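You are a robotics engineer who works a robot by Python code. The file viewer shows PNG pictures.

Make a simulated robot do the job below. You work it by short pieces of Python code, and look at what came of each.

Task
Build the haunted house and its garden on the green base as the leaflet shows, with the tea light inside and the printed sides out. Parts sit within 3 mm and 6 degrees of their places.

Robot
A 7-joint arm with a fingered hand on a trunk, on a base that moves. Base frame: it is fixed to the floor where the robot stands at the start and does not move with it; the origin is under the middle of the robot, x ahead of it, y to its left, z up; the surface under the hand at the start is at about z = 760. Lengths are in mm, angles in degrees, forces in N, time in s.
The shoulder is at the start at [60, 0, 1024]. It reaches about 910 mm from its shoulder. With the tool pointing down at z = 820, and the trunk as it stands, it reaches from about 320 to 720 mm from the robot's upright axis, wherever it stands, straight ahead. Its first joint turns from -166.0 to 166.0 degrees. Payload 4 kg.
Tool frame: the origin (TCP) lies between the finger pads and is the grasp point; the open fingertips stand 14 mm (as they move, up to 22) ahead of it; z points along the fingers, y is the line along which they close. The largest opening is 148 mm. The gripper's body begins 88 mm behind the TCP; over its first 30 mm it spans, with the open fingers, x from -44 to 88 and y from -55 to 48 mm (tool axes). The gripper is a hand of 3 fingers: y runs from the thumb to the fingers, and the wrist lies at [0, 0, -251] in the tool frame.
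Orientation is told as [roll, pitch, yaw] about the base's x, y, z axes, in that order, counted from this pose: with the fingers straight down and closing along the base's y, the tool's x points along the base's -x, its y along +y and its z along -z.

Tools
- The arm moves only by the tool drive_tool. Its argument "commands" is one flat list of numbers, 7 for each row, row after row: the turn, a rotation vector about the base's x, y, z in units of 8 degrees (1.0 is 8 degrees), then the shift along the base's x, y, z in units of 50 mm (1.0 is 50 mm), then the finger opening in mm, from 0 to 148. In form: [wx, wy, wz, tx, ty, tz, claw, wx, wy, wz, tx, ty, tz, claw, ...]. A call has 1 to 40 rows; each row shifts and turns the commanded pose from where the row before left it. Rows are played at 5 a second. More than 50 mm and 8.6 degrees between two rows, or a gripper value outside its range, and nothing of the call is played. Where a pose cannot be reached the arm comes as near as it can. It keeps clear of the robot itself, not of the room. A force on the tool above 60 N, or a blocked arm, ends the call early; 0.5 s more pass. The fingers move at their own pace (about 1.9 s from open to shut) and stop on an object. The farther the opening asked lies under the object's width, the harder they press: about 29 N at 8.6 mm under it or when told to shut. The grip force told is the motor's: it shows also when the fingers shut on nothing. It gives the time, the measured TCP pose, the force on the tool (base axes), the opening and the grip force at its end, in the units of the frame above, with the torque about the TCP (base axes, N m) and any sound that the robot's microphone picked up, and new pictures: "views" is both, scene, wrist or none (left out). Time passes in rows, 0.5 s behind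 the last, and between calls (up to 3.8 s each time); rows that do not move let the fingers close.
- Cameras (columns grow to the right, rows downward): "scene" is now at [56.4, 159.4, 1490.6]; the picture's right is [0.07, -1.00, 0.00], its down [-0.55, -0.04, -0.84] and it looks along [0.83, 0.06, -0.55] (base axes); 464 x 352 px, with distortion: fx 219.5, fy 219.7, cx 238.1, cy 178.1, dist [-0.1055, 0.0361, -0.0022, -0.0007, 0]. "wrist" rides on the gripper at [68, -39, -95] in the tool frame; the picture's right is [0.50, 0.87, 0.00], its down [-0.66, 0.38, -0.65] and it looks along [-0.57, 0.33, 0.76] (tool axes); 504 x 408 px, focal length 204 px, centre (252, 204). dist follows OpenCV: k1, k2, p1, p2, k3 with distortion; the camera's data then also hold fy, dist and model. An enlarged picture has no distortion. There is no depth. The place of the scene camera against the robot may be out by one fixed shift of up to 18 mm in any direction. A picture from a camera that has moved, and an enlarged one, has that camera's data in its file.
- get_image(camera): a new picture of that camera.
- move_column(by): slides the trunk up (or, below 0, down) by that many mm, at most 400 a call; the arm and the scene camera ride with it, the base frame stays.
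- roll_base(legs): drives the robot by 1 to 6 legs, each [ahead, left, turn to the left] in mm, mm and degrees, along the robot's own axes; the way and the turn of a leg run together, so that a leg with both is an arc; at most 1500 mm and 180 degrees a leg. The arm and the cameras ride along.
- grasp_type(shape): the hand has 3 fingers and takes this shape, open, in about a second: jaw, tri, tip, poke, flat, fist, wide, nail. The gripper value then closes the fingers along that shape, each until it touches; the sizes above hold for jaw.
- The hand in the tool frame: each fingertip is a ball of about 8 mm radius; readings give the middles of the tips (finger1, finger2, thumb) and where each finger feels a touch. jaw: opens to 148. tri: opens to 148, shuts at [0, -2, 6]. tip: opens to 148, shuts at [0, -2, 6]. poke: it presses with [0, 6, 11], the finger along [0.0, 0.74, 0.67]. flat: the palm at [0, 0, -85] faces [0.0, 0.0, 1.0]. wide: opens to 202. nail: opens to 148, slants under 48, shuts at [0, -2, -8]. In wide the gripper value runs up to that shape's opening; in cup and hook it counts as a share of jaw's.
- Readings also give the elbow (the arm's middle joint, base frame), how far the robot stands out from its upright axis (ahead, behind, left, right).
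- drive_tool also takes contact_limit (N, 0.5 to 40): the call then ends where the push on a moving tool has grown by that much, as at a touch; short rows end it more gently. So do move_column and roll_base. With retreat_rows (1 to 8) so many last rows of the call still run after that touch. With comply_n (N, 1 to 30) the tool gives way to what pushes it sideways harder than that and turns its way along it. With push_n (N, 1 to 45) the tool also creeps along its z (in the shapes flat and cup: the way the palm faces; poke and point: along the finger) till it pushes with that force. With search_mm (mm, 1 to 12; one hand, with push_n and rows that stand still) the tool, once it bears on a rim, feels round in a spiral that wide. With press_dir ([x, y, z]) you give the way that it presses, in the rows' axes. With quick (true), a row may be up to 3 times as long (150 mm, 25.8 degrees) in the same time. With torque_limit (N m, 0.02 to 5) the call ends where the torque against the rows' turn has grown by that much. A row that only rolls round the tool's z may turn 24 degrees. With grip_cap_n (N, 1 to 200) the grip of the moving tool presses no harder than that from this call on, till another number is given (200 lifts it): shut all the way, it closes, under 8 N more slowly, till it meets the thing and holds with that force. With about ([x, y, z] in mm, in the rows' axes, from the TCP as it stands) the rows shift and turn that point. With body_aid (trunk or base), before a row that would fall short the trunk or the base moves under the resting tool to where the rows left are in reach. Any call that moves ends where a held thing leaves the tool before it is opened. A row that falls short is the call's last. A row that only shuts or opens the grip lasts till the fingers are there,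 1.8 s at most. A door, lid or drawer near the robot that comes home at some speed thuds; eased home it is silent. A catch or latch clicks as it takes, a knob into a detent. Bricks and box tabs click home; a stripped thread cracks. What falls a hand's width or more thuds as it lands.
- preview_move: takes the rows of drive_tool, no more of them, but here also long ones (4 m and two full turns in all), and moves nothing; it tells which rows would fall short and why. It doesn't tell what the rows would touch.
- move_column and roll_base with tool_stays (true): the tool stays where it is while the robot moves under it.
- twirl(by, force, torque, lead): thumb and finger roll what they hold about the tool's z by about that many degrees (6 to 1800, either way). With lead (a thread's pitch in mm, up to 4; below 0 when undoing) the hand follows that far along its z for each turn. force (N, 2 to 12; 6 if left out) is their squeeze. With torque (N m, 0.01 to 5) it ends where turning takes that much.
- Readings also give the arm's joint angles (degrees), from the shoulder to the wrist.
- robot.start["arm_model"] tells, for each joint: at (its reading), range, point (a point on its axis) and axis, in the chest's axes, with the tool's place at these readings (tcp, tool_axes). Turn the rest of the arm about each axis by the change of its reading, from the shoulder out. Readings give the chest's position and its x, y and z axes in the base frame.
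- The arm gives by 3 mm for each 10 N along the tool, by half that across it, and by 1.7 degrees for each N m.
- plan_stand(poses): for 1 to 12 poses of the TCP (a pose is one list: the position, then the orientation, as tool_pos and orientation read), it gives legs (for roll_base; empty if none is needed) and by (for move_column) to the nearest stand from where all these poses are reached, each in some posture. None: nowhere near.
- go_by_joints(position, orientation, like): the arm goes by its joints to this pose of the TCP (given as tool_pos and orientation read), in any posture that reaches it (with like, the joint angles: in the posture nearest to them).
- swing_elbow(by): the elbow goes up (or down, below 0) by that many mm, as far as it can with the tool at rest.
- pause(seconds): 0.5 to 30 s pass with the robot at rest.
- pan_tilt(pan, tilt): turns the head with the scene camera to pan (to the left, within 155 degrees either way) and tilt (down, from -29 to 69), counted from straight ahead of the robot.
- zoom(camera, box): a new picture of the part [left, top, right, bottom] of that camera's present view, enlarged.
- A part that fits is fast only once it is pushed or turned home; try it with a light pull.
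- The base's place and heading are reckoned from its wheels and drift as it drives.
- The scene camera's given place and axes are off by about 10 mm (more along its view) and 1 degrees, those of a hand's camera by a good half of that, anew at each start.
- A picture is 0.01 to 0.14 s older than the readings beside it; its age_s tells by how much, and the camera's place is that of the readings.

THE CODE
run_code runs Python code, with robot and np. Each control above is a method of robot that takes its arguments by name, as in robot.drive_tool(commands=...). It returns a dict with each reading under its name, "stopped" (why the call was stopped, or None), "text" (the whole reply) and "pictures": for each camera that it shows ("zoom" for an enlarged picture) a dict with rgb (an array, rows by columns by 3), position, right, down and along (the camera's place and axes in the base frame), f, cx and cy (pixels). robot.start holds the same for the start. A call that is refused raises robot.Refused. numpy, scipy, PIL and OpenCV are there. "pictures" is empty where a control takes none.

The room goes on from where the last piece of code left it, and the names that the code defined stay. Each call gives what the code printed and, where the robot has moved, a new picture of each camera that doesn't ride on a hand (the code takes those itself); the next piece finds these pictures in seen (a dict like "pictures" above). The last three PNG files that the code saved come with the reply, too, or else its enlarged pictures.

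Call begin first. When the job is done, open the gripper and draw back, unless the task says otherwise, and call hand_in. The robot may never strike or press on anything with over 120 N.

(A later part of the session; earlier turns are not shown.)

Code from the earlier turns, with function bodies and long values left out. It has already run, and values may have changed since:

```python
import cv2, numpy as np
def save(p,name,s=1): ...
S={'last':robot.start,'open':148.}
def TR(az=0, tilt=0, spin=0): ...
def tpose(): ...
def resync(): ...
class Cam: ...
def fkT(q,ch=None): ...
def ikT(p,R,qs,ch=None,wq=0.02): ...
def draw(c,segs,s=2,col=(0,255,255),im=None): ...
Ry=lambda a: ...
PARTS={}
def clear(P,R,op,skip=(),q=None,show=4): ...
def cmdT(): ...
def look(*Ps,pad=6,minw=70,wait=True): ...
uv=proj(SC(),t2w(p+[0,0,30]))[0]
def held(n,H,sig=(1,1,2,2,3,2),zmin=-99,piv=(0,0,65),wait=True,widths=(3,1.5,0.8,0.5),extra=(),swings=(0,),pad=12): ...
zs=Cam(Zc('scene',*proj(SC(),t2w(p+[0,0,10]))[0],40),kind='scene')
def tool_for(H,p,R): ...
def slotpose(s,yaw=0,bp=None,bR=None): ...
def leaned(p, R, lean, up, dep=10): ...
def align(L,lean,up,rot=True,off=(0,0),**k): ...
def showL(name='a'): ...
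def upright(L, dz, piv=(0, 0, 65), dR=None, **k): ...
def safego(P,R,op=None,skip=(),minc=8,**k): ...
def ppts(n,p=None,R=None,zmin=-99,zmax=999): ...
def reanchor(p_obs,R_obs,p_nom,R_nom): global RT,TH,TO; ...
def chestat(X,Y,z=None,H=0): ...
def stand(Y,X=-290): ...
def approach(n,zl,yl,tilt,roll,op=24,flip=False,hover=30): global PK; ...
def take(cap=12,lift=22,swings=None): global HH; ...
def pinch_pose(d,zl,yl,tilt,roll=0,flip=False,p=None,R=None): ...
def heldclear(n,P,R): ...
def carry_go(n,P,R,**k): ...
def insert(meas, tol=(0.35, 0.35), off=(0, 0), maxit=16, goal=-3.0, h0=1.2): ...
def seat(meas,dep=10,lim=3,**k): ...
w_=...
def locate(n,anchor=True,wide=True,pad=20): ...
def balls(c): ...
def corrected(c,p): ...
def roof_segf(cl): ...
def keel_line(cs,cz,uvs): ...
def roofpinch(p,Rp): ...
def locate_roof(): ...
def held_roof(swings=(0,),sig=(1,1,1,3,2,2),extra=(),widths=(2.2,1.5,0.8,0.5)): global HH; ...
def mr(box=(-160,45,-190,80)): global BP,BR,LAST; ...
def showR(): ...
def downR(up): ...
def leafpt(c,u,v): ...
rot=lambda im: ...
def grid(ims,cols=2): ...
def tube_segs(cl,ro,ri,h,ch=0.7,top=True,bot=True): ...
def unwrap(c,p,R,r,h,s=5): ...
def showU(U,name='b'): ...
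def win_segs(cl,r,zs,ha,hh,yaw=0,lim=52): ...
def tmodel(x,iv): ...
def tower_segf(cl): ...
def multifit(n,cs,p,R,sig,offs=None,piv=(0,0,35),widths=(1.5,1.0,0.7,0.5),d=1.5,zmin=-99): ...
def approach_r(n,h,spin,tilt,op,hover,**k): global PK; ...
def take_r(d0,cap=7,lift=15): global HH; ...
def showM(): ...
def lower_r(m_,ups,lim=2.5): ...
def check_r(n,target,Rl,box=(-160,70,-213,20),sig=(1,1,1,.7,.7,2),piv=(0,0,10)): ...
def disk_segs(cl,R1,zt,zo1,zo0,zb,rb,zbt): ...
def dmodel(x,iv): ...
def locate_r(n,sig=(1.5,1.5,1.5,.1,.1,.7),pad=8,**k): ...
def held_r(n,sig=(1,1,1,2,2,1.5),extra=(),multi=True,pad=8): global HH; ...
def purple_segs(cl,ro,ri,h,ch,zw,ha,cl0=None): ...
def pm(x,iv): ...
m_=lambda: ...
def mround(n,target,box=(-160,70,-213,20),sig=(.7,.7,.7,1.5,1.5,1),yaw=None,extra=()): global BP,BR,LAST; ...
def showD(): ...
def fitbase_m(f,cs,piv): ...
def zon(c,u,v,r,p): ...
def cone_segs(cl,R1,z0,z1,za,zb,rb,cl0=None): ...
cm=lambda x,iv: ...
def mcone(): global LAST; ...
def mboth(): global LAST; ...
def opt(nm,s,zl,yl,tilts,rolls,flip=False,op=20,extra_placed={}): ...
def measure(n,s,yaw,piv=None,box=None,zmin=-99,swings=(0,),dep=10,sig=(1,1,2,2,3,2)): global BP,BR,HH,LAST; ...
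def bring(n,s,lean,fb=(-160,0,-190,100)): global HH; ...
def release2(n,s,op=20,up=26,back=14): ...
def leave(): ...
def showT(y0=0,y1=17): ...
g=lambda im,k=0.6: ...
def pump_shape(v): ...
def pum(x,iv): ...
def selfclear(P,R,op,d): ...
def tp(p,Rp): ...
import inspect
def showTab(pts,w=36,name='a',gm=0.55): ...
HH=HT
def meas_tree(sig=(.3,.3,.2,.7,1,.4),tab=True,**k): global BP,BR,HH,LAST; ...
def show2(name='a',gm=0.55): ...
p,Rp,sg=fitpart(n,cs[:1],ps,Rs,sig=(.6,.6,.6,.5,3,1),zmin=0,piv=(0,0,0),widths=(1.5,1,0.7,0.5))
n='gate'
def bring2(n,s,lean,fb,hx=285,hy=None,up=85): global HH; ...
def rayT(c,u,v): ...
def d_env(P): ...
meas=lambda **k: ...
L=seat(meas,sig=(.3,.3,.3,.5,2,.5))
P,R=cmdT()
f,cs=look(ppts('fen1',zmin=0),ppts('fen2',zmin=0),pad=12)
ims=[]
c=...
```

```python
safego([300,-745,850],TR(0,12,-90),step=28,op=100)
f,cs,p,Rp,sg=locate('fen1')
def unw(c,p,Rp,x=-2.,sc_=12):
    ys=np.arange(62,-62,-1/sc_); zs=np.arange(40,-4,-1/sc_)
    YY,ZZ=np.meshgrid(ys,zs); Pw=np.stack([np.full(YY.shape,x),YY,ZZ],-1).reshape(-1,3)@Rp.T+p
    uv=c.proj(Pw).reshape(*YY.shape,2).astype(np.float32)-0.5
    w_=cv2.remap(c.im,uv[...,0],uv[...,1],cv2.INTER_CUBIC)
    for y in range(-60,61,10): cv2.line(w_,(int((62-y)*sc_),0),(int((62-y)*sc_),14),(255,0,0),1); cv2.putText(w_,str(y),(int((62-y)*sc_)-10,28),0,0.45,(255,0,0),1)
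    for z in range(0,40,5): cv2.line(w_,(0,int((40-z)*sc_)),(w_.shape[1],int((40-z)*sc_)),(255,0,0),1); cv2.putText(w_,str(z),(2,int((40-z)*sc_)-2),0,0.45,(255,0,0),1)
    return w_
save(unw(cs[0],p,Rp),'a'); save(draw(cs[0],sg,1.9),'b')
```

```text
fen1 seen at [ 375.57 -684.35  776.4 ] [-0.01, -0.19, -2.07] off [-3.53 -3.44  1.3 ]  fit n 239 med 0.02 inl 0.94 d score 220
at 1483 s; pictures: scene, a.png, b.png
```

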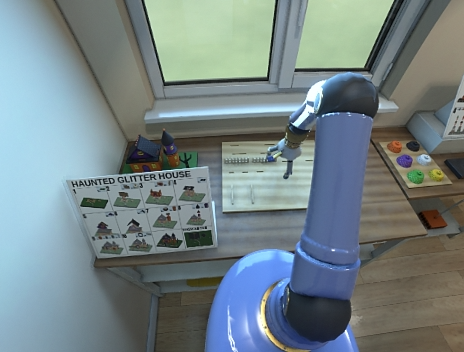

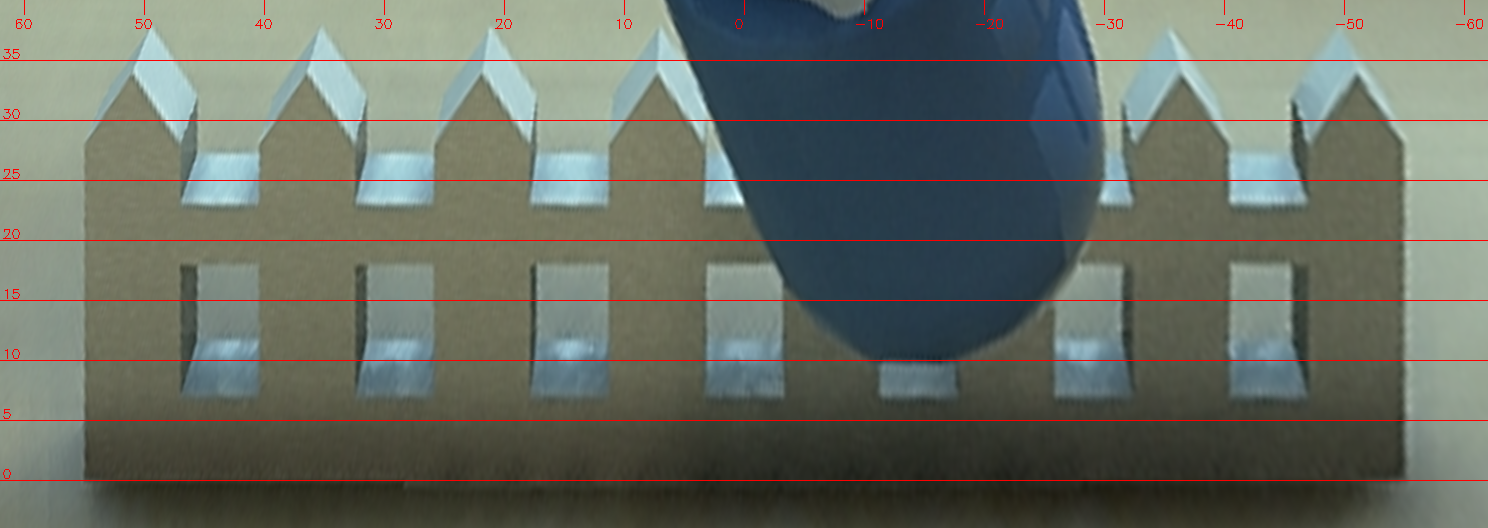

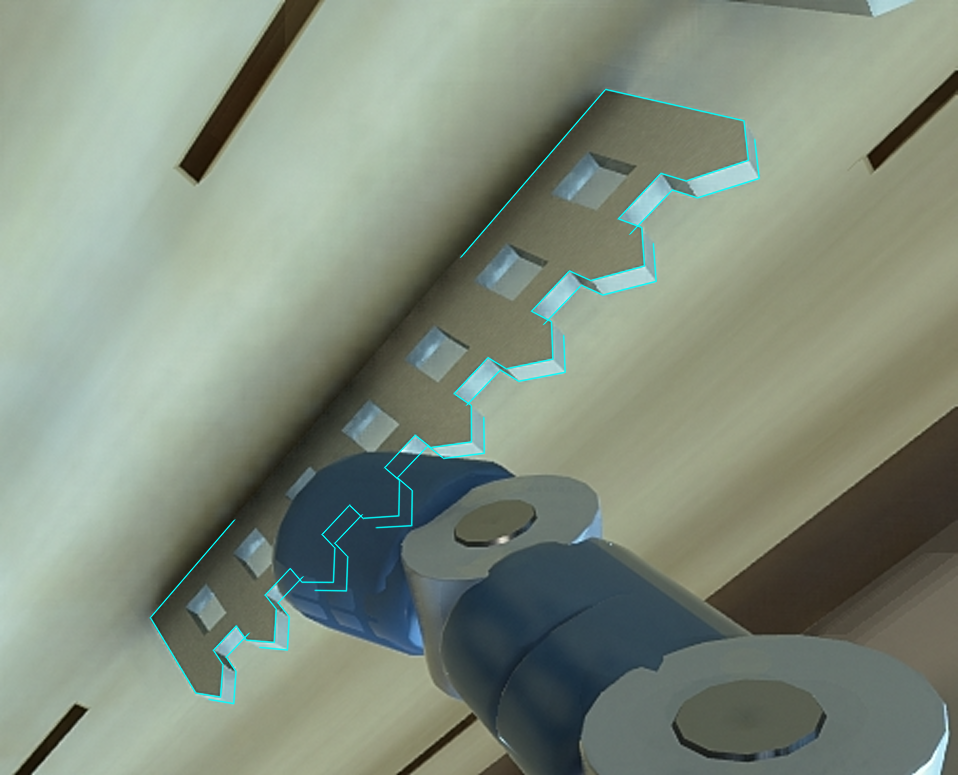

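```python
reanchor(p,PARTS['fen1']['R'],PARTS['fen1']['p'],PARTS['fen1']['R'])
for nm in ('fen1','fen2'):
    pr=[]
    for k in range(7):
        y0=-55+8+k*(102/7); y1=y0+102/7-8
        Q=[(y0,7),(y1,7),(y1,18),(y0,18)]
        pr+=[(np.array(a,float),np.array(b,float)) for a,b in zip(Q,Q[1:]+Q[:1])]
    PARTS[nm]['win']=pr
safego([330,-680,900],TR(0,8,-135),step=28,op=70); safego([415,-625,880],TR(0,8,-180),step=24,op=70)
f,cs=look(ppts('fen1',zmin=0),ppts('fen2',zmin=0),pad=12)
save(np.hstack([draw(c,[],1.9) for c in cs]),'a'); save(draw(f,[],1.6),'b'); print(f.o)
```

```text
reanchor [-3.53 -3.44] -0.0 robot (array([-295.17, -638.51]), np.float64(0.0026716714138075304))
[ 464.3  -587.73  985.73]
at 1487 s; pictures: scene, a.png, b.png
```

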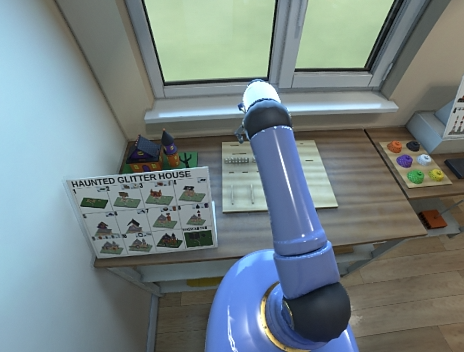

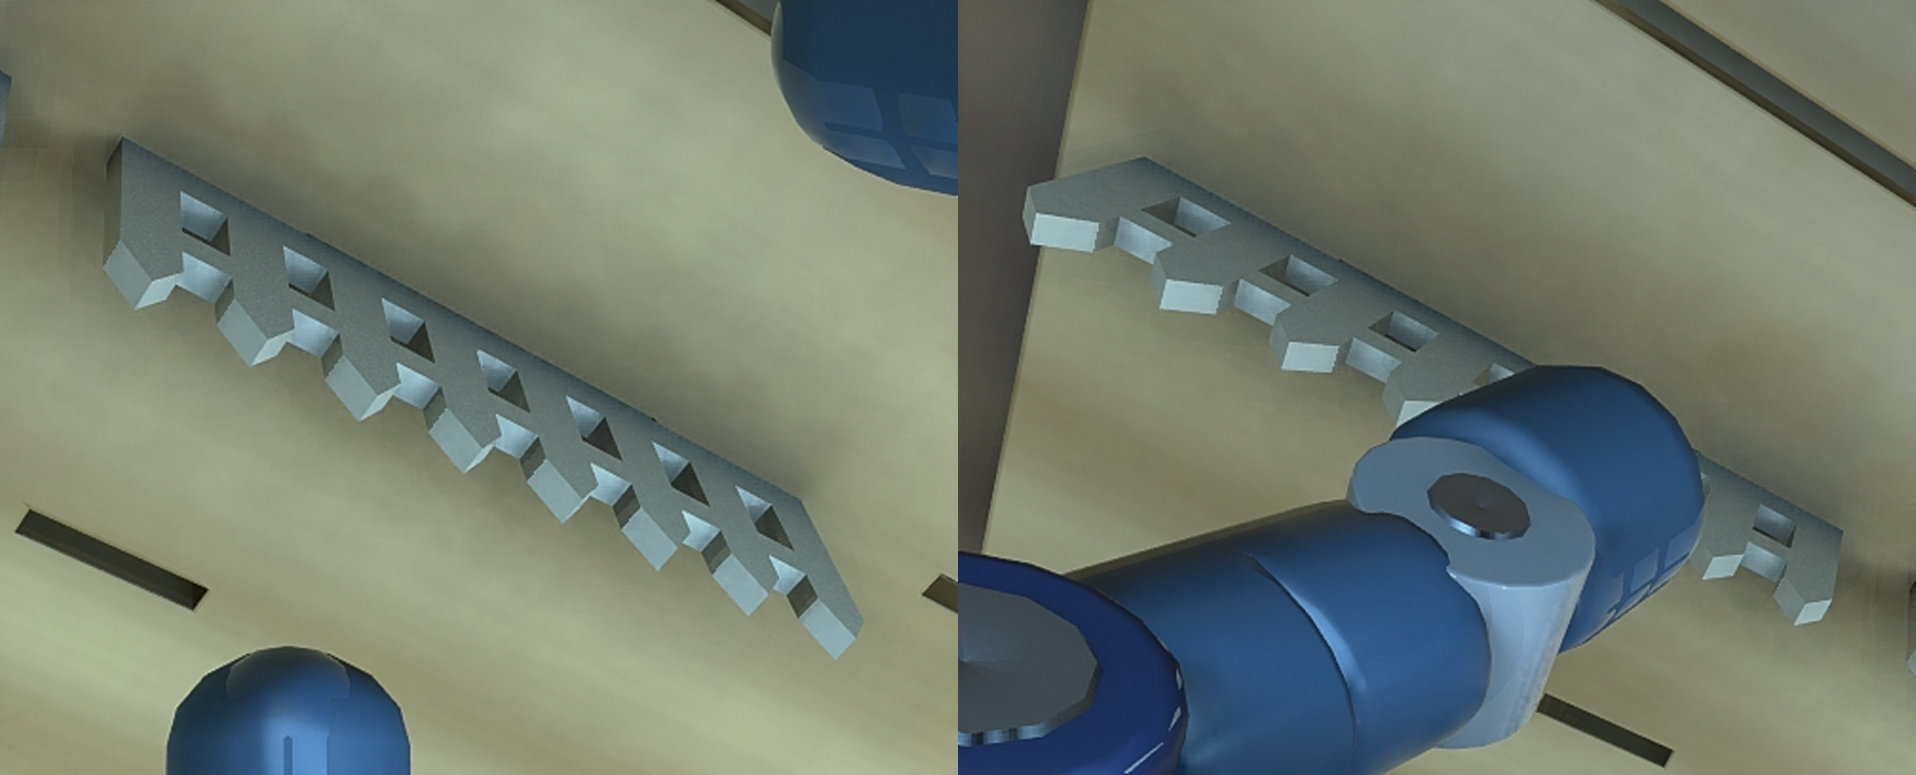

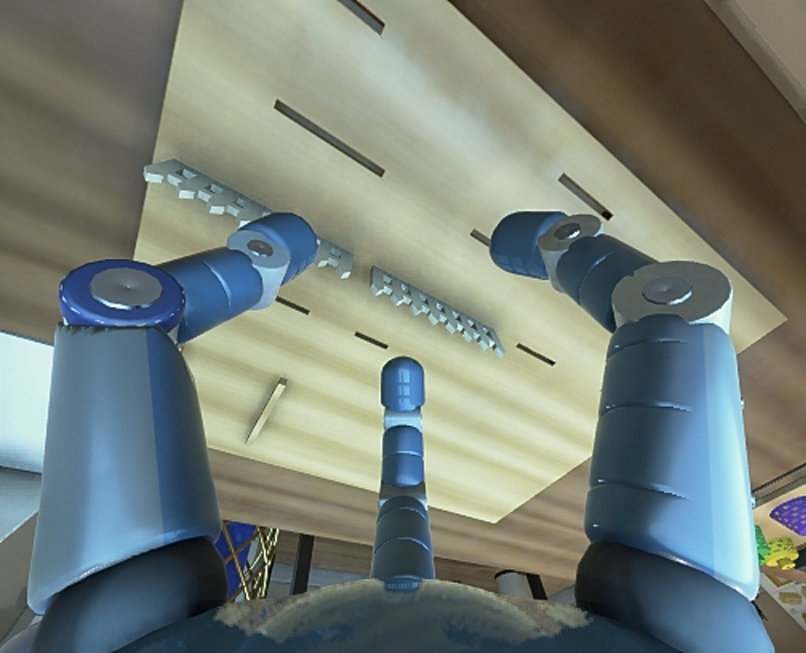

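```python
safego([330,-680,900],TR(0,8,-135),step=28,op=24); safego([310,-680,900],TR(0,3,-90),step=28,op=24)
ps,Rs=slotpose('fenL',0)
for roll in (0,3,5,8,11):
  for tilt in (-4,-1):
    P,R=pinch_pose(dict(p=ps,R=Rs),20.5,0,tilt,roll); ch=chestat(-291,-373); q,e=ikT(P,R,[-25,60,0,60,0,50,0],ch); J=fkT(q,ch)[2]
    print(roll,tilt,int(np.linalg.norm(J[5]-J[1])),q.round(0),clear(P,R,4,['fen1'],q,show=4),clear(P,R,16,['fen1'],q,show=2))
```

```text
0 -4 567 [-30.  58.  -4.  75.   7.  51.  22.] [(10.0, 'wall', 11), (11.0, 'cat', 8), (11.9, 'base', 3), (17.4, 'tomb', 4)] [(10.0, 'wall', 11), (10.8, 'cat', 8)]
0 -1 555 [-31.  56.  -6.  79.   7.  46.  23.] [(10.0, 'wall', 11), (12.3, 'base', 3), (13.7, 'cat', 8), (19.1, 'tomb', 4)] [(10.0, 'wall', 11), (12.2, 'base', 3)]
3 -4 561 [-27.  57.  -3.  77.   9.  48.  20.] [(10.8, 'cat', 8), (11.4, 'base', 6), (15.9, 'wall', 11), (17.5, 'tomb', 4)] [(10.6, 'cat', 8), (11.0, 'base', 6)]
3 -1 549 [-29.  55.  -4.  81.   9.  44.  20.] [(11.8, 'base', 6), (13.5, 'cat', 8), (15.9, 'wall', 11), (19.2, 'tomb', 4)] [(11.5, 'base', 6), (13.2, 'cat', 7)]
5 -4 558 [-26.  57.  -1.  78.  10.  47.  18.] [(10.7, 'cat', 8), (11.1, 'base', 6), (17.5, 'tomb', 4), (20.0, 'wall', 11)] [(10.3, 'cat', 8), (10.5, 'base', 6)]
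5 -1 545 [-27.  55.  -2.  82.  10.  42.  18.] [(11.5, 'base', 6), (13.4, 'cat', 8), (19.2, 'tomb', 4), (19.8, 'wall', 11)] [(11.0, 'base', 6), (13.1, 'cat', 7)]
8 -4 552 [-23.  56.   1.  80.  12.  45.  15.] [(10.5, 'cat', 8), (10.7, 'base', 6), (17.7, 'tomb', 4), (22.6, 'gate', 8)] [(8.9, 'cat', 8), (9.8, 'base', 6)]
8 -1 540 [-24.  54.   0.  84.  12.  40.  15.] [(11.1, 'base', 6), (13.2, 'cat', 8), (19.4, 'tomb', 4), (20.8, 'gate', 8)] [(10.3, 'base', 6), (11.6, 'cat', 8)]
11 -4 547 [-20.  56.   3.  81.  13.  43.  12.] [(9.6, 'cat', 8), (10.2, 'base', 6), (17.8, 'tomb', 4), (21.4, 'gate', 8)] [(7.8, 'cat', 8), (9.1, 'base', 6)]
11 -1 535 [-21.  54.   3.  85.  14.  38.  12.] [(10.6, 'base', 6), (12.3, 'cat', 8), (19.4, 'gate', 8), (19.6, 'tomb', 4)] [(9.6, 'base', 6), (10.4, 'cat', 8)]
at 1490 s; pictures: scene
```

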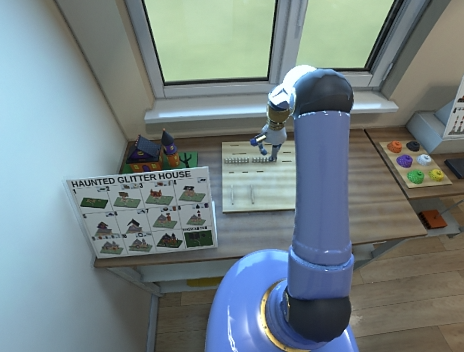

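```python
for nm in ('fen1','fen2'): PARTS[nm]['prints']=PARTS[nm].pop('win')
n='fen1'; approach(n,20.5,0,2,5,op=24,hover=35)
```

```text
fen1 seen at [ 379.11 -681.32  775.06] [0.03, 0.07, -2.11] off [ 0.01 -0.41 -0.04]  fit n 389 med 0.03 inl 0.95 d score 369
reanchor [ 0.01 -0.41] -0.0 robot (array([-295.19, -638.1 ]), np.float64(0.0026716714138075304))
fen1 seen at [ 379.1  -681.    775.11] [0.07, 0.06, -2.1] off [ 0.01 -0.09  0.01]  fit n 395 med 0.03 inl 0.97 d score 377
 servo [  0.45   0.33 -33.68] [-0.22, 0.2, -0.27]
t 1495.3 T-pos [ 382.9  -680.96  804.6 ] F [ 0.04 -0.22 -0.6 ] Tq [-0.05, 0.02, 0.02] open 23.4 grip 0.0 stop None {}
fen1 seen at [ 379.95 -681.73  775.88] [-0.03, -0.03, -2.12] off [ 0.85 -0.82  0.78]  fit n 457 med 0.04 inl 0.96 d score 440
 left [-1.65 -0.55 -1.49]
 servo [-1.65 -0.55 -1.49] [0.1, 0.11, 0.01]
fen1 seen at [ 378.34 -679.94  775.02] [0.03, 0.07, -2.16] off [-0.76  0.97 -0.08]  fit n 465 med 0.04 inl 0.98 d score 450
 left [0.2  0.3  0.15]
at 1497 s; pictures: scene, a.png
```

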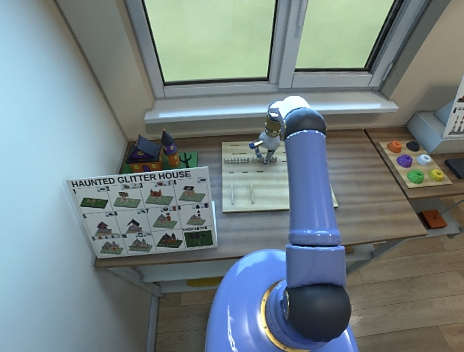

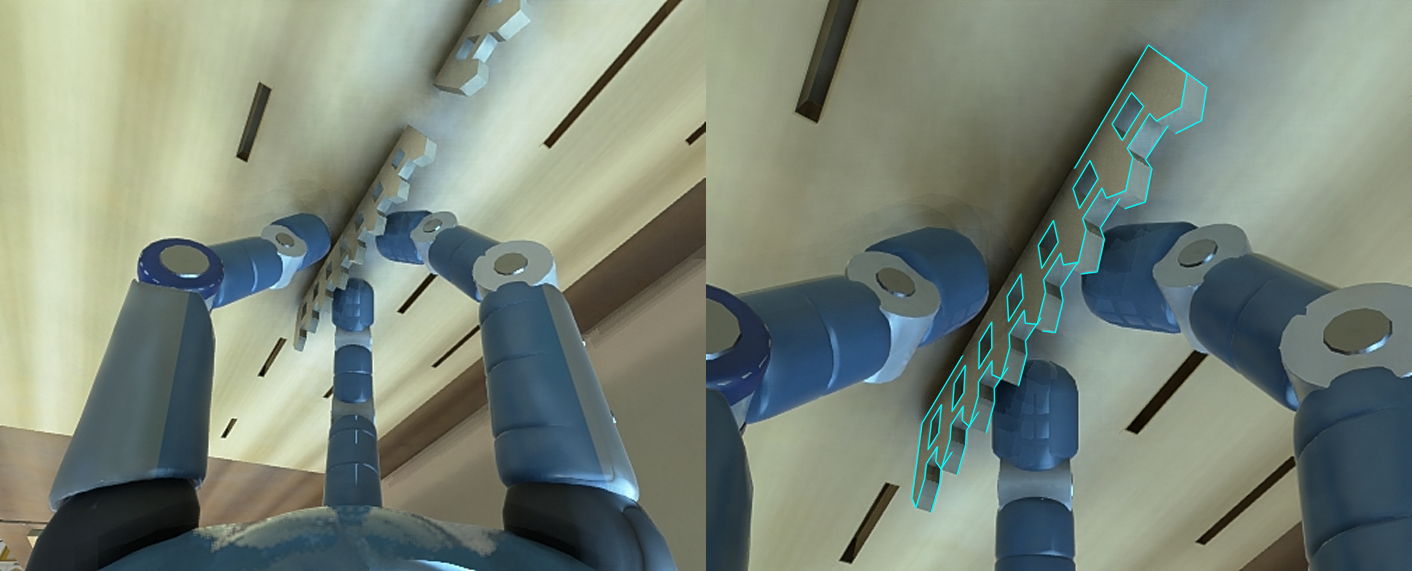

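```python
take(cap=9,swings=(-5,-2,0,-8,3))
```

```text
t 1498.2 T-pos [ 381.63 -682.34  802.3 ] F [0.85 0.36 0.  ] Tq [0.01, -0.0, 0.0] open 15.4 grip 0.0 stop None {}
t 1499.5 T-pos [ 381.5  -682.41  802.3 ] F [-0.31 -0.32 -0.8 ] Tq [-0.01, -0.01, 0.02] open 4.4 grip 9.6 stop None {'touch': [None, None, [0.0, -5.2, 6.4]]}
[[6.4, 5.2, 5.1], [-5.7, 4.9, 4.0], [-0.3, -11.2, 5.3]]
t 1501.5 T-pos [ 379.94 -681.71  825.  ] F [ 0.23 -0.28  0.1 ] Tq [0.03, -0.02, -0.01] open 4.2 grip 8.2 stop None {'touch': [None, None, [-0.4, -4.4, 5.9]]}
[[6.4, 5.2, 5.1], [-5.7, 4.9, 4.0], [-0.3, -11.2, 5.3]]
fit n 437 med 0.04 inl 0.91 d [0.08, -0.11, -0.22, -0.09, -0.19, -0.06] sd [0.04, 0.05, 0.15, 0.15, 0.1, 0.05] scores [390, 390, 390, 389, 389]
fen1 at [ 380.61 -679.42  800.06] [1.95, -4.57, -2.3] in-hand pivot [0.5, -3.26, 4.84] turned [1.81, -4.65, -0.01]
at 1502 s; pictures: scene, a.png
```

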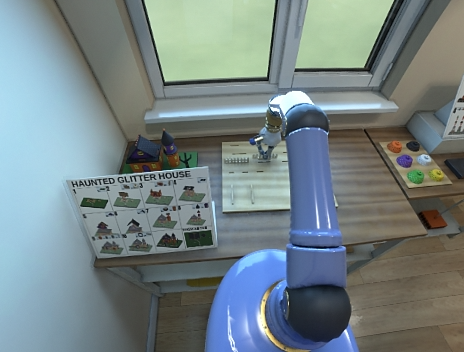

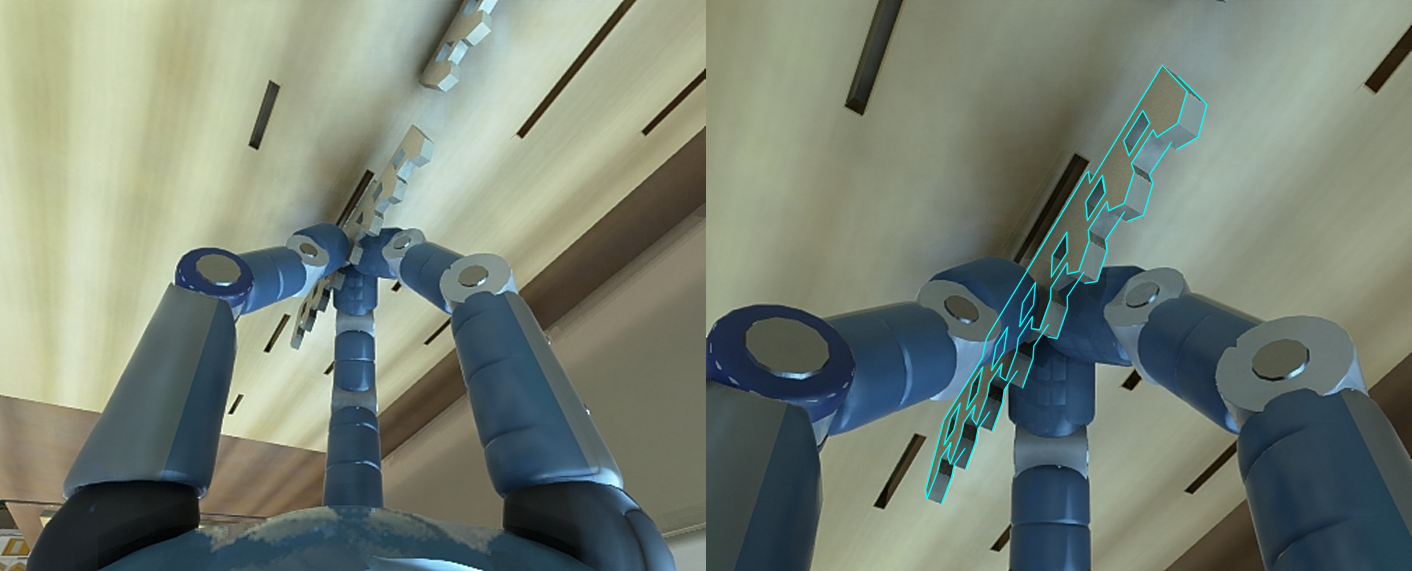

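```python
bring2('fen1','fenL',2,fb=(-160,-40,-80,115),hx=280,hy=-170,up=110)
f,cs,p,Rp,sg,HH=held(n,HH,piv=(0,0,20.5),swings=(0,-2,2),pad=15,sig=(.5,.5,.5,1,3,1))
save(np.hstack([draw(f,[],1.6),draw(cs[0],sg,1.6)]),'a')
ps,Rs=slotpose('fenL',0)
for lean in (0,2,4):
  for up in (40,4,-10):
    P,R=tool_for(HH,*leaned(ps,Rs,lean,up)); q,e=ikT(P,R,np.array(S['last']['joint angles']))
    print(lean,up,P.round(1),round(e,1),clear(P,R,5,[n],q,show=4),heldclear(n,P,R)[:2])
```

```text
robot (array([-305.83, -637.27]), np.float64(0.10267167141380185)) stop None [644.0, 306.0, 328.0, 298.0] tool [ 289.85 -640.2   989.5 ]
robot (array([-307.82, -374.51]), np.float64(0.0026716714138075304)) stop None [644.0, 307.0, 328.0, 297.0] tool [ 287.6  -375.26  990.3 ]
robot (array([-288.44, -375.9 ]), np.float64(-0.2973283285861896)) stop None [645.0, 288.0, 328.0, 294.0] tool [ 303.21 -374.31  989.9 ]
fit n 426 med 0.04 inl 0.95 d [0.04, -0.05, -0.03, -0.12, 0.03, -0.01] sd [0.04, 0.05, 0.14, 0.15, 0.09, 0.05] scores [401, 399, 399]
fen1 at [ 301.19 -373.41  965.42] [-3.48, -3.64, 0.54] in-hand pivot [0.6, -3.27, 4.74] turned [-0.5, -0.6, 0.33]
base [ 400.   -165.97  779.04] [-0.07, 0.06, -0.33] score 354 203
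reanchor [4.35 0.54] -0.28 robot (array([-291.89, -379.85]), np.float64(-0.018478368120653954))
[-18.2, 44.4, 2.9, 78.0, 2.0, 58.1, 19.6]
fit n 429 med 0.04 inl 0.93 d [0.03, -0.05, -0.02, -0.17, -0.05, -0.01] sd [0.04, 0.05, 0.15, 0.16, 0.09, 0.04] scores [390, 390, 390]
fen1 at [ 274.11 -169.63  899.16] [-0.28, -2.27, 0.34] in-hand pivot [0.63, -3.28, 4.72] turned [-0.15, -0.4, 0.08]
0 40 [ 256.1 -117.3  855.1] 0.0 [(17.4, 'wall', 11), (32.5, 'cat', 7), (39.9, 'tomb', 3), (41.4, 'gate', 7)] [(12.1, 'gate'), (40.6, 'base')]
0 4 [ 256.1 -117.3  819.1] 0.0 [(15.4, 'cat', 7), (17.4, 'wall', 11), (20.1, 'tomb', 4), (24.7, 'base', 6)] [(4.6, 'base'), (12.1, 'gate')]
0 -10 [ 256.1 -117.3  805.1] 0.0 [(10.6, 'cat', 8), (10.7, 'base', 6), (16.0, 'tomb', 4), (17.4, 'wall', 11)] [(0.0, 'base'), (10.1, 'table')]
2 40 [ 254.9 -117.3  855.2] 0.0 [(17.4, 'wall', 11), (33.9, 'cat', 7), (41.0, 'tomb', 3), (41.3, 'gate', 7)] [(12.1, 'gate'), (40.6, 'base')]
2 4 [ 254.9 -117.3  819.2] 0.0 [(17.4, 'wall', 11), (17.5, 'cat', 7), (22.0, 'tomb', 4), (25.0, 'base', 6)] [(4.6, 'base'), (12.1, 'gate')]
2 -10 [ 254.9 -117.3  805.2] 0.0 [(11.0, 'base', 6), (13.1, 'cat', 8), (17.4, 'wall', 11), (18.1, 'tomb', 4)] [(0.0, 'base'), (10.1, 'table')]
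4 40 [ 253.7 -117.3  855.2] 0.0 [(17.4, 'wall', 11), (35.4, 'cat', 7), (39.1, 'leaflet', 2), (41.2, 'gate', 7)] [(12.1, 'gate'), (40.6, 'base')]
4 4 [ 253.7 -117.3  819.2] 0.0 [(17.4, 'wall', 11), (19.7, 'cat', 7), (23.7, 'tomb', 4), (25.2, 'base', 6)] [(4.6, 'base'), (12.1, 'gate')]
4 -10 [ 253.7 -117.3  805.2] 0.0 [(11.2, 'base', 6), (15.6, 'cat', 8), (17.4, 'wall', 11), (20.1, 'tomb', 4)] [(0.0, 'base'), (10.1, 'table')]
at 1515 s; pictures: scene, b.png, a.png
```

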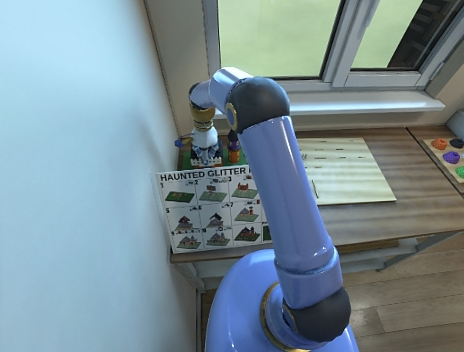

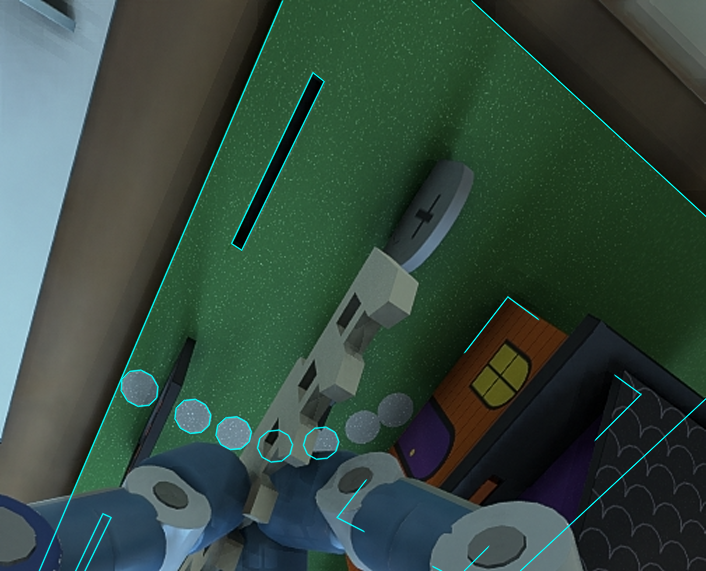

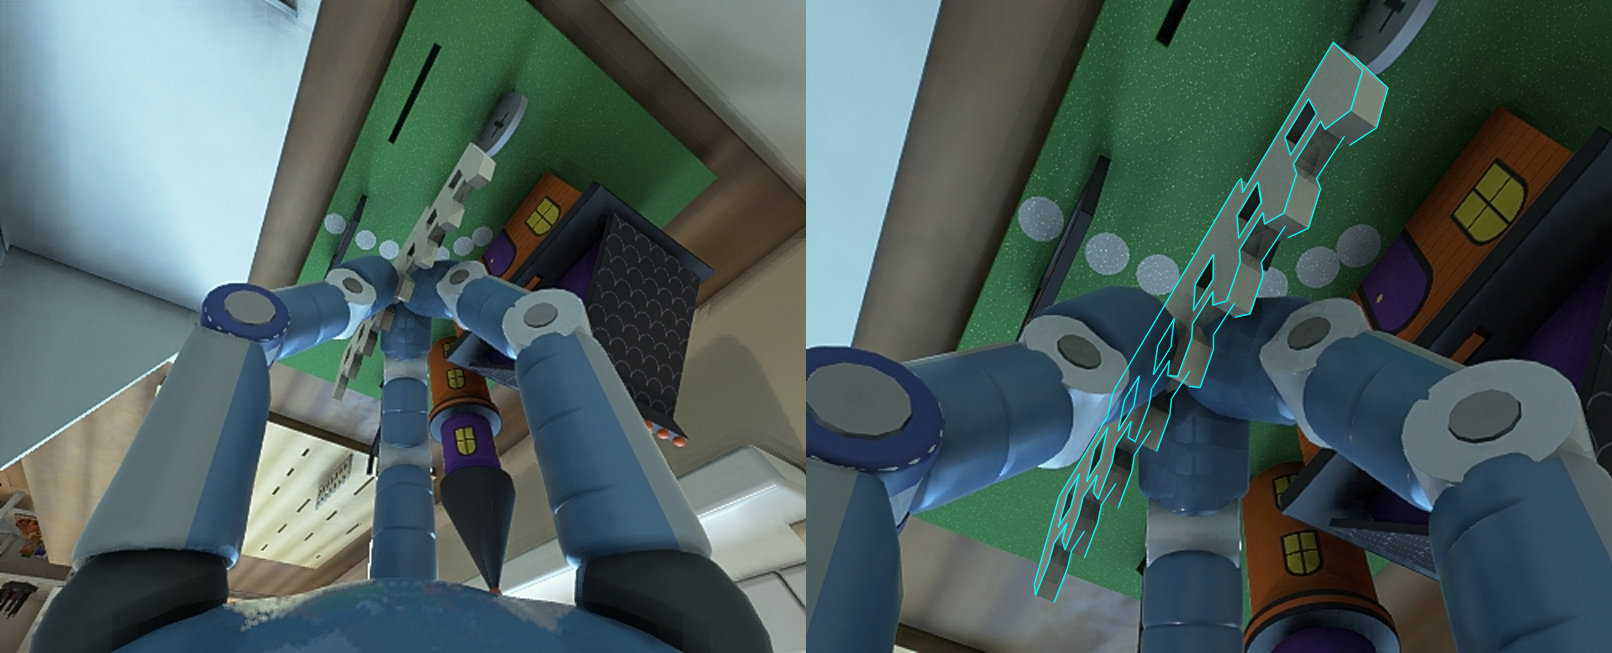

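```python
box=(-160,-80,-30,118)
carry_go(n,*tool_for(HH,*leaned(ps+[6,0,0],Rs,2,85)),step=12,minh=6,minc=8,contact_limit=5)
carry_go(n,*tool_for(HH,*leaned(ps+[5,0,0],Rs,2,12)),step=10,minh=6,minc=8,contact_limit=5)
meas=lambda **k:measure(n,'fenL',0,box=box,**{'sig':(.5,.5,.5,1,2,1),**k})
L=meas(); showL()
```

```text
tab [5.68, 1.96, 12.82] ang [-0.2, -2.3, 0.1] | n 420 med 0.03 inl 0.95 [0.66, -3.33, 4.68] turned [-0.12, -0.28, 0.03] | n 749 med 0.08 inl 0.83  [0.09 0.05] F [-0.02  0.38 -0.05]
at 1521 s; pictures: scene, a.png
```

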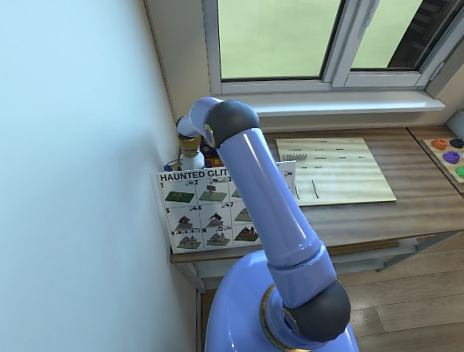

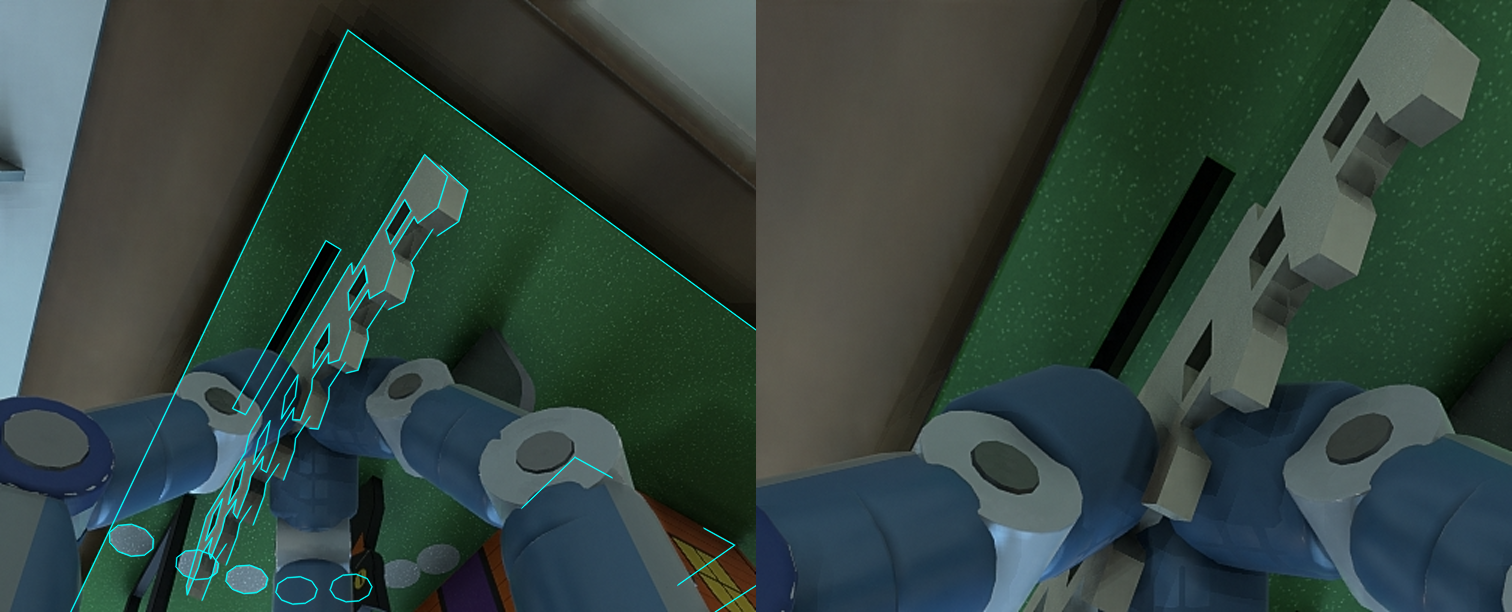

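```python
align(L,2,4,off=(1,0)); meas=lambda **k:measure(n,'fenL',0,box=box,**{'sig':(.3,.2,.2,.5,1.5,.5),**k}); L=meas()
align(L,2,2.5,rot=abs(L['ang'][2])>0.25); L=meas()
ok=insert(meas,tol=(.35,.7),off=(.05,0),maxit=9)
showTab([[0,40,0],[0,0,-10],[0,0,-14],[0,30,-14]],w=50)
```

```text
tab [1.11, -1.43, 4.47] ang [-0.2, -2.2, 0.0] | n 429 med 0.04 inl 0.93 [0.66, -3.32, 4.7] turned [-0.09, 0.02, -0.02] | n 746 med 0.09 inl 0.86  [0.   0.09] F [-0.02 -0.3   0.08]
tab [-0.24, 0.14, 2.08] ang [-0.2, -2.2, 0.0] | n 426 med 0.04 inl 0.93 [0.65, -3.34, 4.71] turned [0.05, -0.05, 0.01] | n 699 med 0.10 inl 0.86  [0.01 0.01] F [0.22 0.19 0.37]
tab [-0.08, 0.4, -0.23] ang [-0.2, -2.3, 0.0] | n 428 med 0.04 inl 0.93 [0.67, -3.33, 4.65] turned [-0.03, -0.04, -0.0] | n 688 med 0.10 inl 0.85  [-0.06  0.06] F [-0.06  0.52 -0.09]
tab [-0.07, -0.02, -2.27] ang [-0.4, -2.3, 0.1] | n 427 med 0.05 inl 0.88 [0.7, -3.36, 4.63] turned [-0.19, -0.04, 0.01] | n 683 med 0.11 inl 0.85  [ 0.05 -0.  ] F [-0.07 -0.07 -0.23]
tab [-0.07, 0.11, -3.57] ang [-0.4, -2.3, 0.1] | n 435 med 0.04 inl 0.88 [0.69, -3.36, 4.66] turned [0.0, 0.03, 0.0] | n 663 med 0.11 inl 0.84  [-0.02  0.09] F [-0.09 -0.18  0.02]
IN
at 1528 s; pictures: scene, a.png
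```

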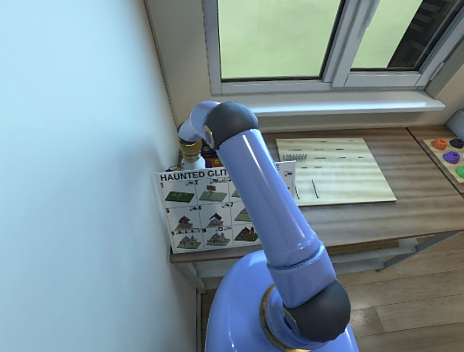

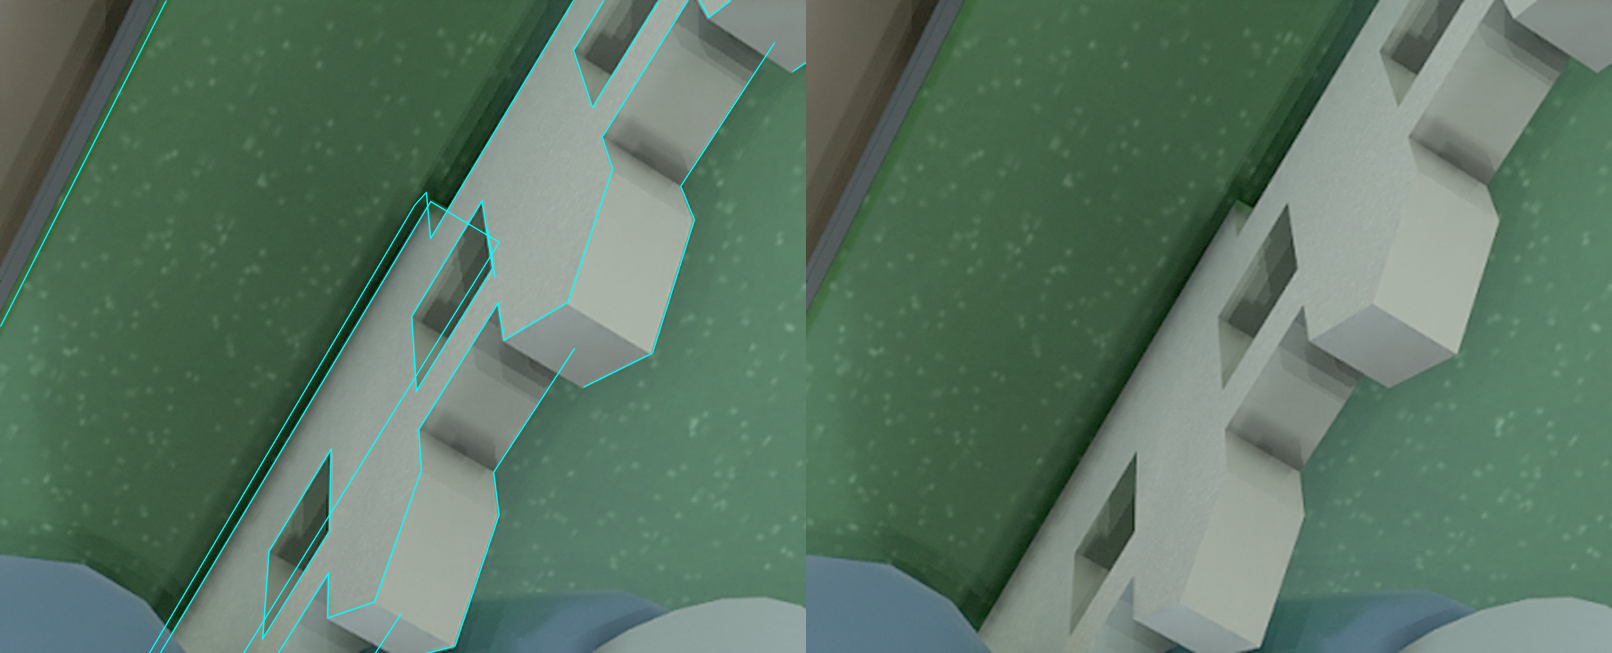

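```python
upright(LAST,1.5,piv=(0,0,20.5),dR=Ry(1.2),contact_limit=4); L=meas(zmin=0)
L=seat(meas)
print(clear(*tpose(),18,[n]))
```

```text
upright [ 1.39 -0.31 -1.57]
tab [0.01, 0.07, -5.88] ang [0.0, -1.6, -0.0] | n 392 med 0.04 inl 0.95 [0.69, -3.33, 4.66] turned [0.29, -0.56, -0.06] | n 658 med 0.11 inl 0.85  [0.13 0.  ] F [ 0.35 -0.17  0.02]
t 1531.2 T-pos [ 256.8  -116.68  804.7 ] F [-0.41  0.02  1.3 ] Tq [0.02, 0.02, -0.01] open 4.3 grip 8.6 stop stopped in row 9: the force on the tool changed by as much as was asked; the commanded pose now lies on the row's line, as far along as the tool got {'touch': [None, None, [-0.3, -4.4, 6.0]]}
tab [0.02, -0.15, -9.77] ang [0.0, -0.7, -0.0] | n 398 med 0.04 inl 0.93 [0.71, -3.36, 4.45] turned [-0.02, 0.85, 0.02] | n 639 med 0.12 inl 0.86  [-0.02  0.02] F [-0.27 -0.02  1.68]
[(9.8, 'base', 6), (10.8, 'cat', 8), (15.2, 'tomb', 4), (17.2, 'wall', 11)]
at 1532 s; pictures: scene, a.png
```

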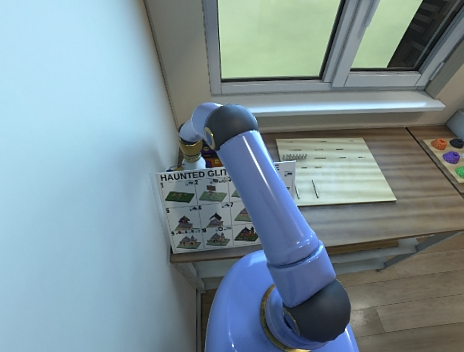

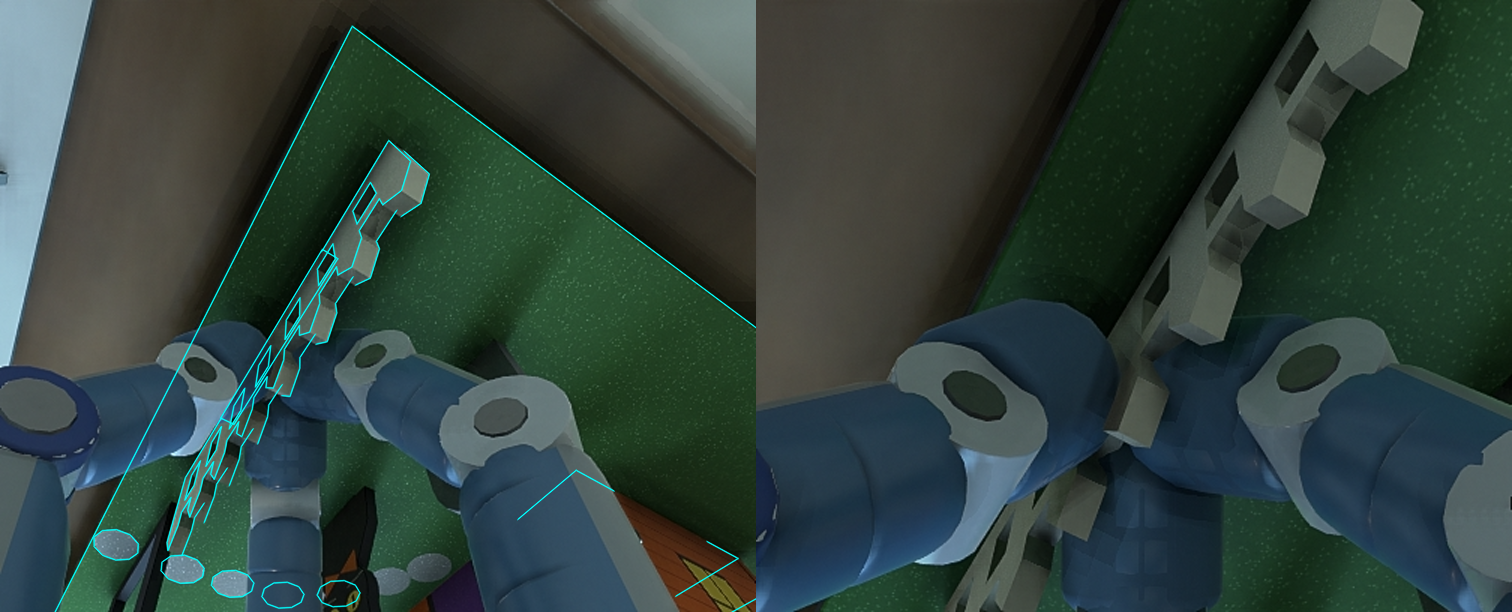

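```python
release2(n,'fenL',op=18,up=32,back=3)
```

```text
[(9.8, 'base', 6), (10.9, 'cat', 8), (15.3, 'tomb', 4), (17.2, 'wall', 11)]
t 1533.6 T-pos [ 256.86 -116.49  804.7 ] F [ 0.07 -0.13  0.  ] Tq [0.01, -0.0, -0.02] open 18.6 grip 0.1 stop None {}
 fit n 386 med 0.04 inl 0.95 d [0.01, -0.03, -0.04, -0.0, 0.0, 0.0] sd [0.05, 0.07, 0.18, 0.17, 0.12, 0.04]
placed fen1 [-0.08, -0.15, 0.32] [-0.15, 0.04, -0.03]  fit n 781 med 0.08 inl 0.86
at 1537 s; pictures: scene, b.png
```

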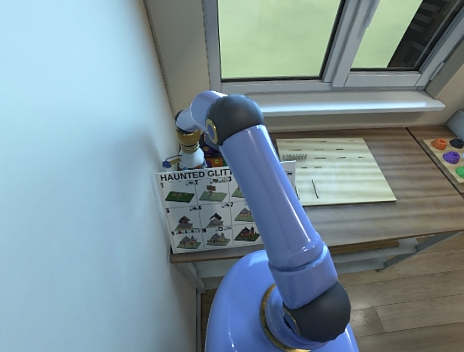

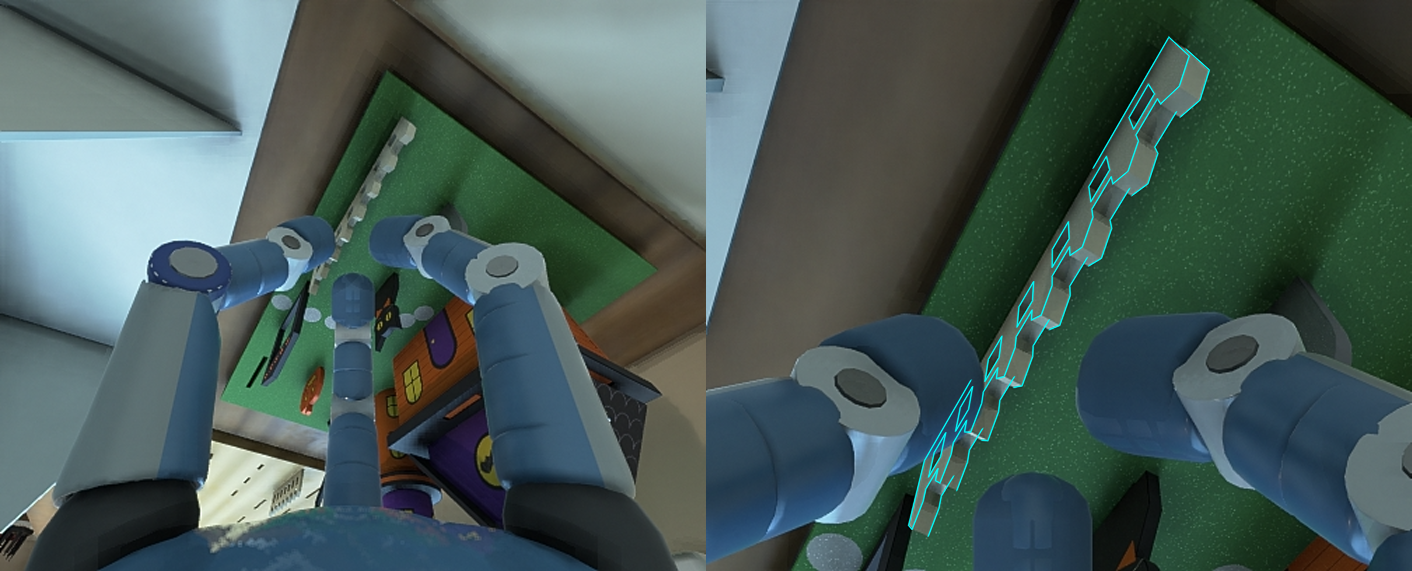

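```python
P,R=cmdT(); safego([272,P[1]-8,930],R,step=16,minc=6); safego([285,-220,980],R,step=25); safego([295,-400,990],TR(0,3,-90),step=28,op=24)
ps,Rs=slotpose('fenR',0)
for roll in (0,4):
  for tilt in (-4,-1):
    P,R=pinch_pose(dict(p=ps,R=Rs),20.5,0,tilt,roll); ch=chestat(-291,-376); q,e=ikT(P,R,[-5,60,0,60,0,50,0],ch)
    print(roll,tilt,clear(P,R,4,['fen2'],q,show=4),clear(P,R,18,['fen2'],q,show=3))
stand(-557,-295); resync(); n='fen2'
approach(n,20.5,0,2,2,op=24,hover=35)
```

```text
0 -4 [(12.5, 'base', 3), (17.1, 'pump', 4), (27.0, 'gate', 5), (32.0, 'table', 3)] [(12.2, 'base', 6), (15.2, 'pump', 4), (26.5, 'gate', 5)]
0 -1 [(12.9, 'base', 3), (18.9, 'pump', 4), (25.8, 'gate', 5), (30.7, 'leaflet', 2)] [(12.8, 'base', 3), (17.0, 'pump', 4), (25.1, 'gate', 5)]
4 -4 [(11.9, 'base', 6), (17.7, 'pump', 4), (29.7, 'gate', 5), (31.4, 'table', 6)] [(11.2, 'base', 6), (15.6, 'pump', 4), (29.2, 'gate', 4)]
4 -1 [(12.3, 'base', 6), (19.5, 'pump', 4), (28.8, 'gate', 5), (30.7, 'leaflet', 2)] [(11.8, 'base', 6), (17.2, 'pump', 4), (27.3, 'leaflet', 2)]
robot (array([-313.85, -378.07]), np.float64(0.2815216318793432)) stop None [637.0, 310.0, 328.0, 294.0] tool [ 277.72 -400.18  991.2 ]
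robot (array([-312.14, -553.64]), np.float64(-0.11847836812066248)) stop None [636.0, 307.0, 327.0, 308.0] tool [ 280.34 -584.3   991.3 ]
robot (array([-292.51, -561.93]), np.float64(-0.018478368120653954)) stop None [637.0, 313.0, 328.0, 308.0] tool [ 298.12 -586.36  991.1 ]
fen2 seen at [ 381.29 -556.84  776.51] [-0.02, -0.01, -1.99] off [-2.09 -0.04  1.41]  fit n 380 med 0.03 inl 0.94 d score 357
reanchor [-2.09 -0.04] -0.0 robot (array([-290.52, -561.86]), np.float64(-0.018478368120653954))
fen2 seen at [ 383.34 -556.77  776.56] [0.08, -0.01, -1.98] off [-0.05  0.03  1.46]  fit n 379 med 0.03 inl 0.96 d score 360
 servo [ -1.35  -1.05 -33.03] [-0.15, 0.06, 0.0]
t 1550.7 T-pos [ 386.11 -557.45  804.4 ] F [ 0.   0.  -0.5] Tq [-0.02, 0.02, -0.01] open 24.7 grip 0.0 stop None {}
fen2 seen at [ 383.47 -556.4   776.94] [0.04, -0.04, -2.01] off [0.08 0.4  1.84]  fit n 448 med 0.04 inl 0.95 d score 429
 left [ 0.07  0.27 -2.08]
 servo [ 0.07  0.27 -2.08] [-0.15, 0.1, -0.0]
fen2 seen at [ 384.06 -557.78  776.9 ] [0.05, 0.07, -2.01] off [ 0.67 -0.98  1.8 ]  fit n 456 med 0.04 inl 0.97 d score 434
 left [ 0.7  -0.57  1.17]
at 1552 s; pictures: scene, a.png
```

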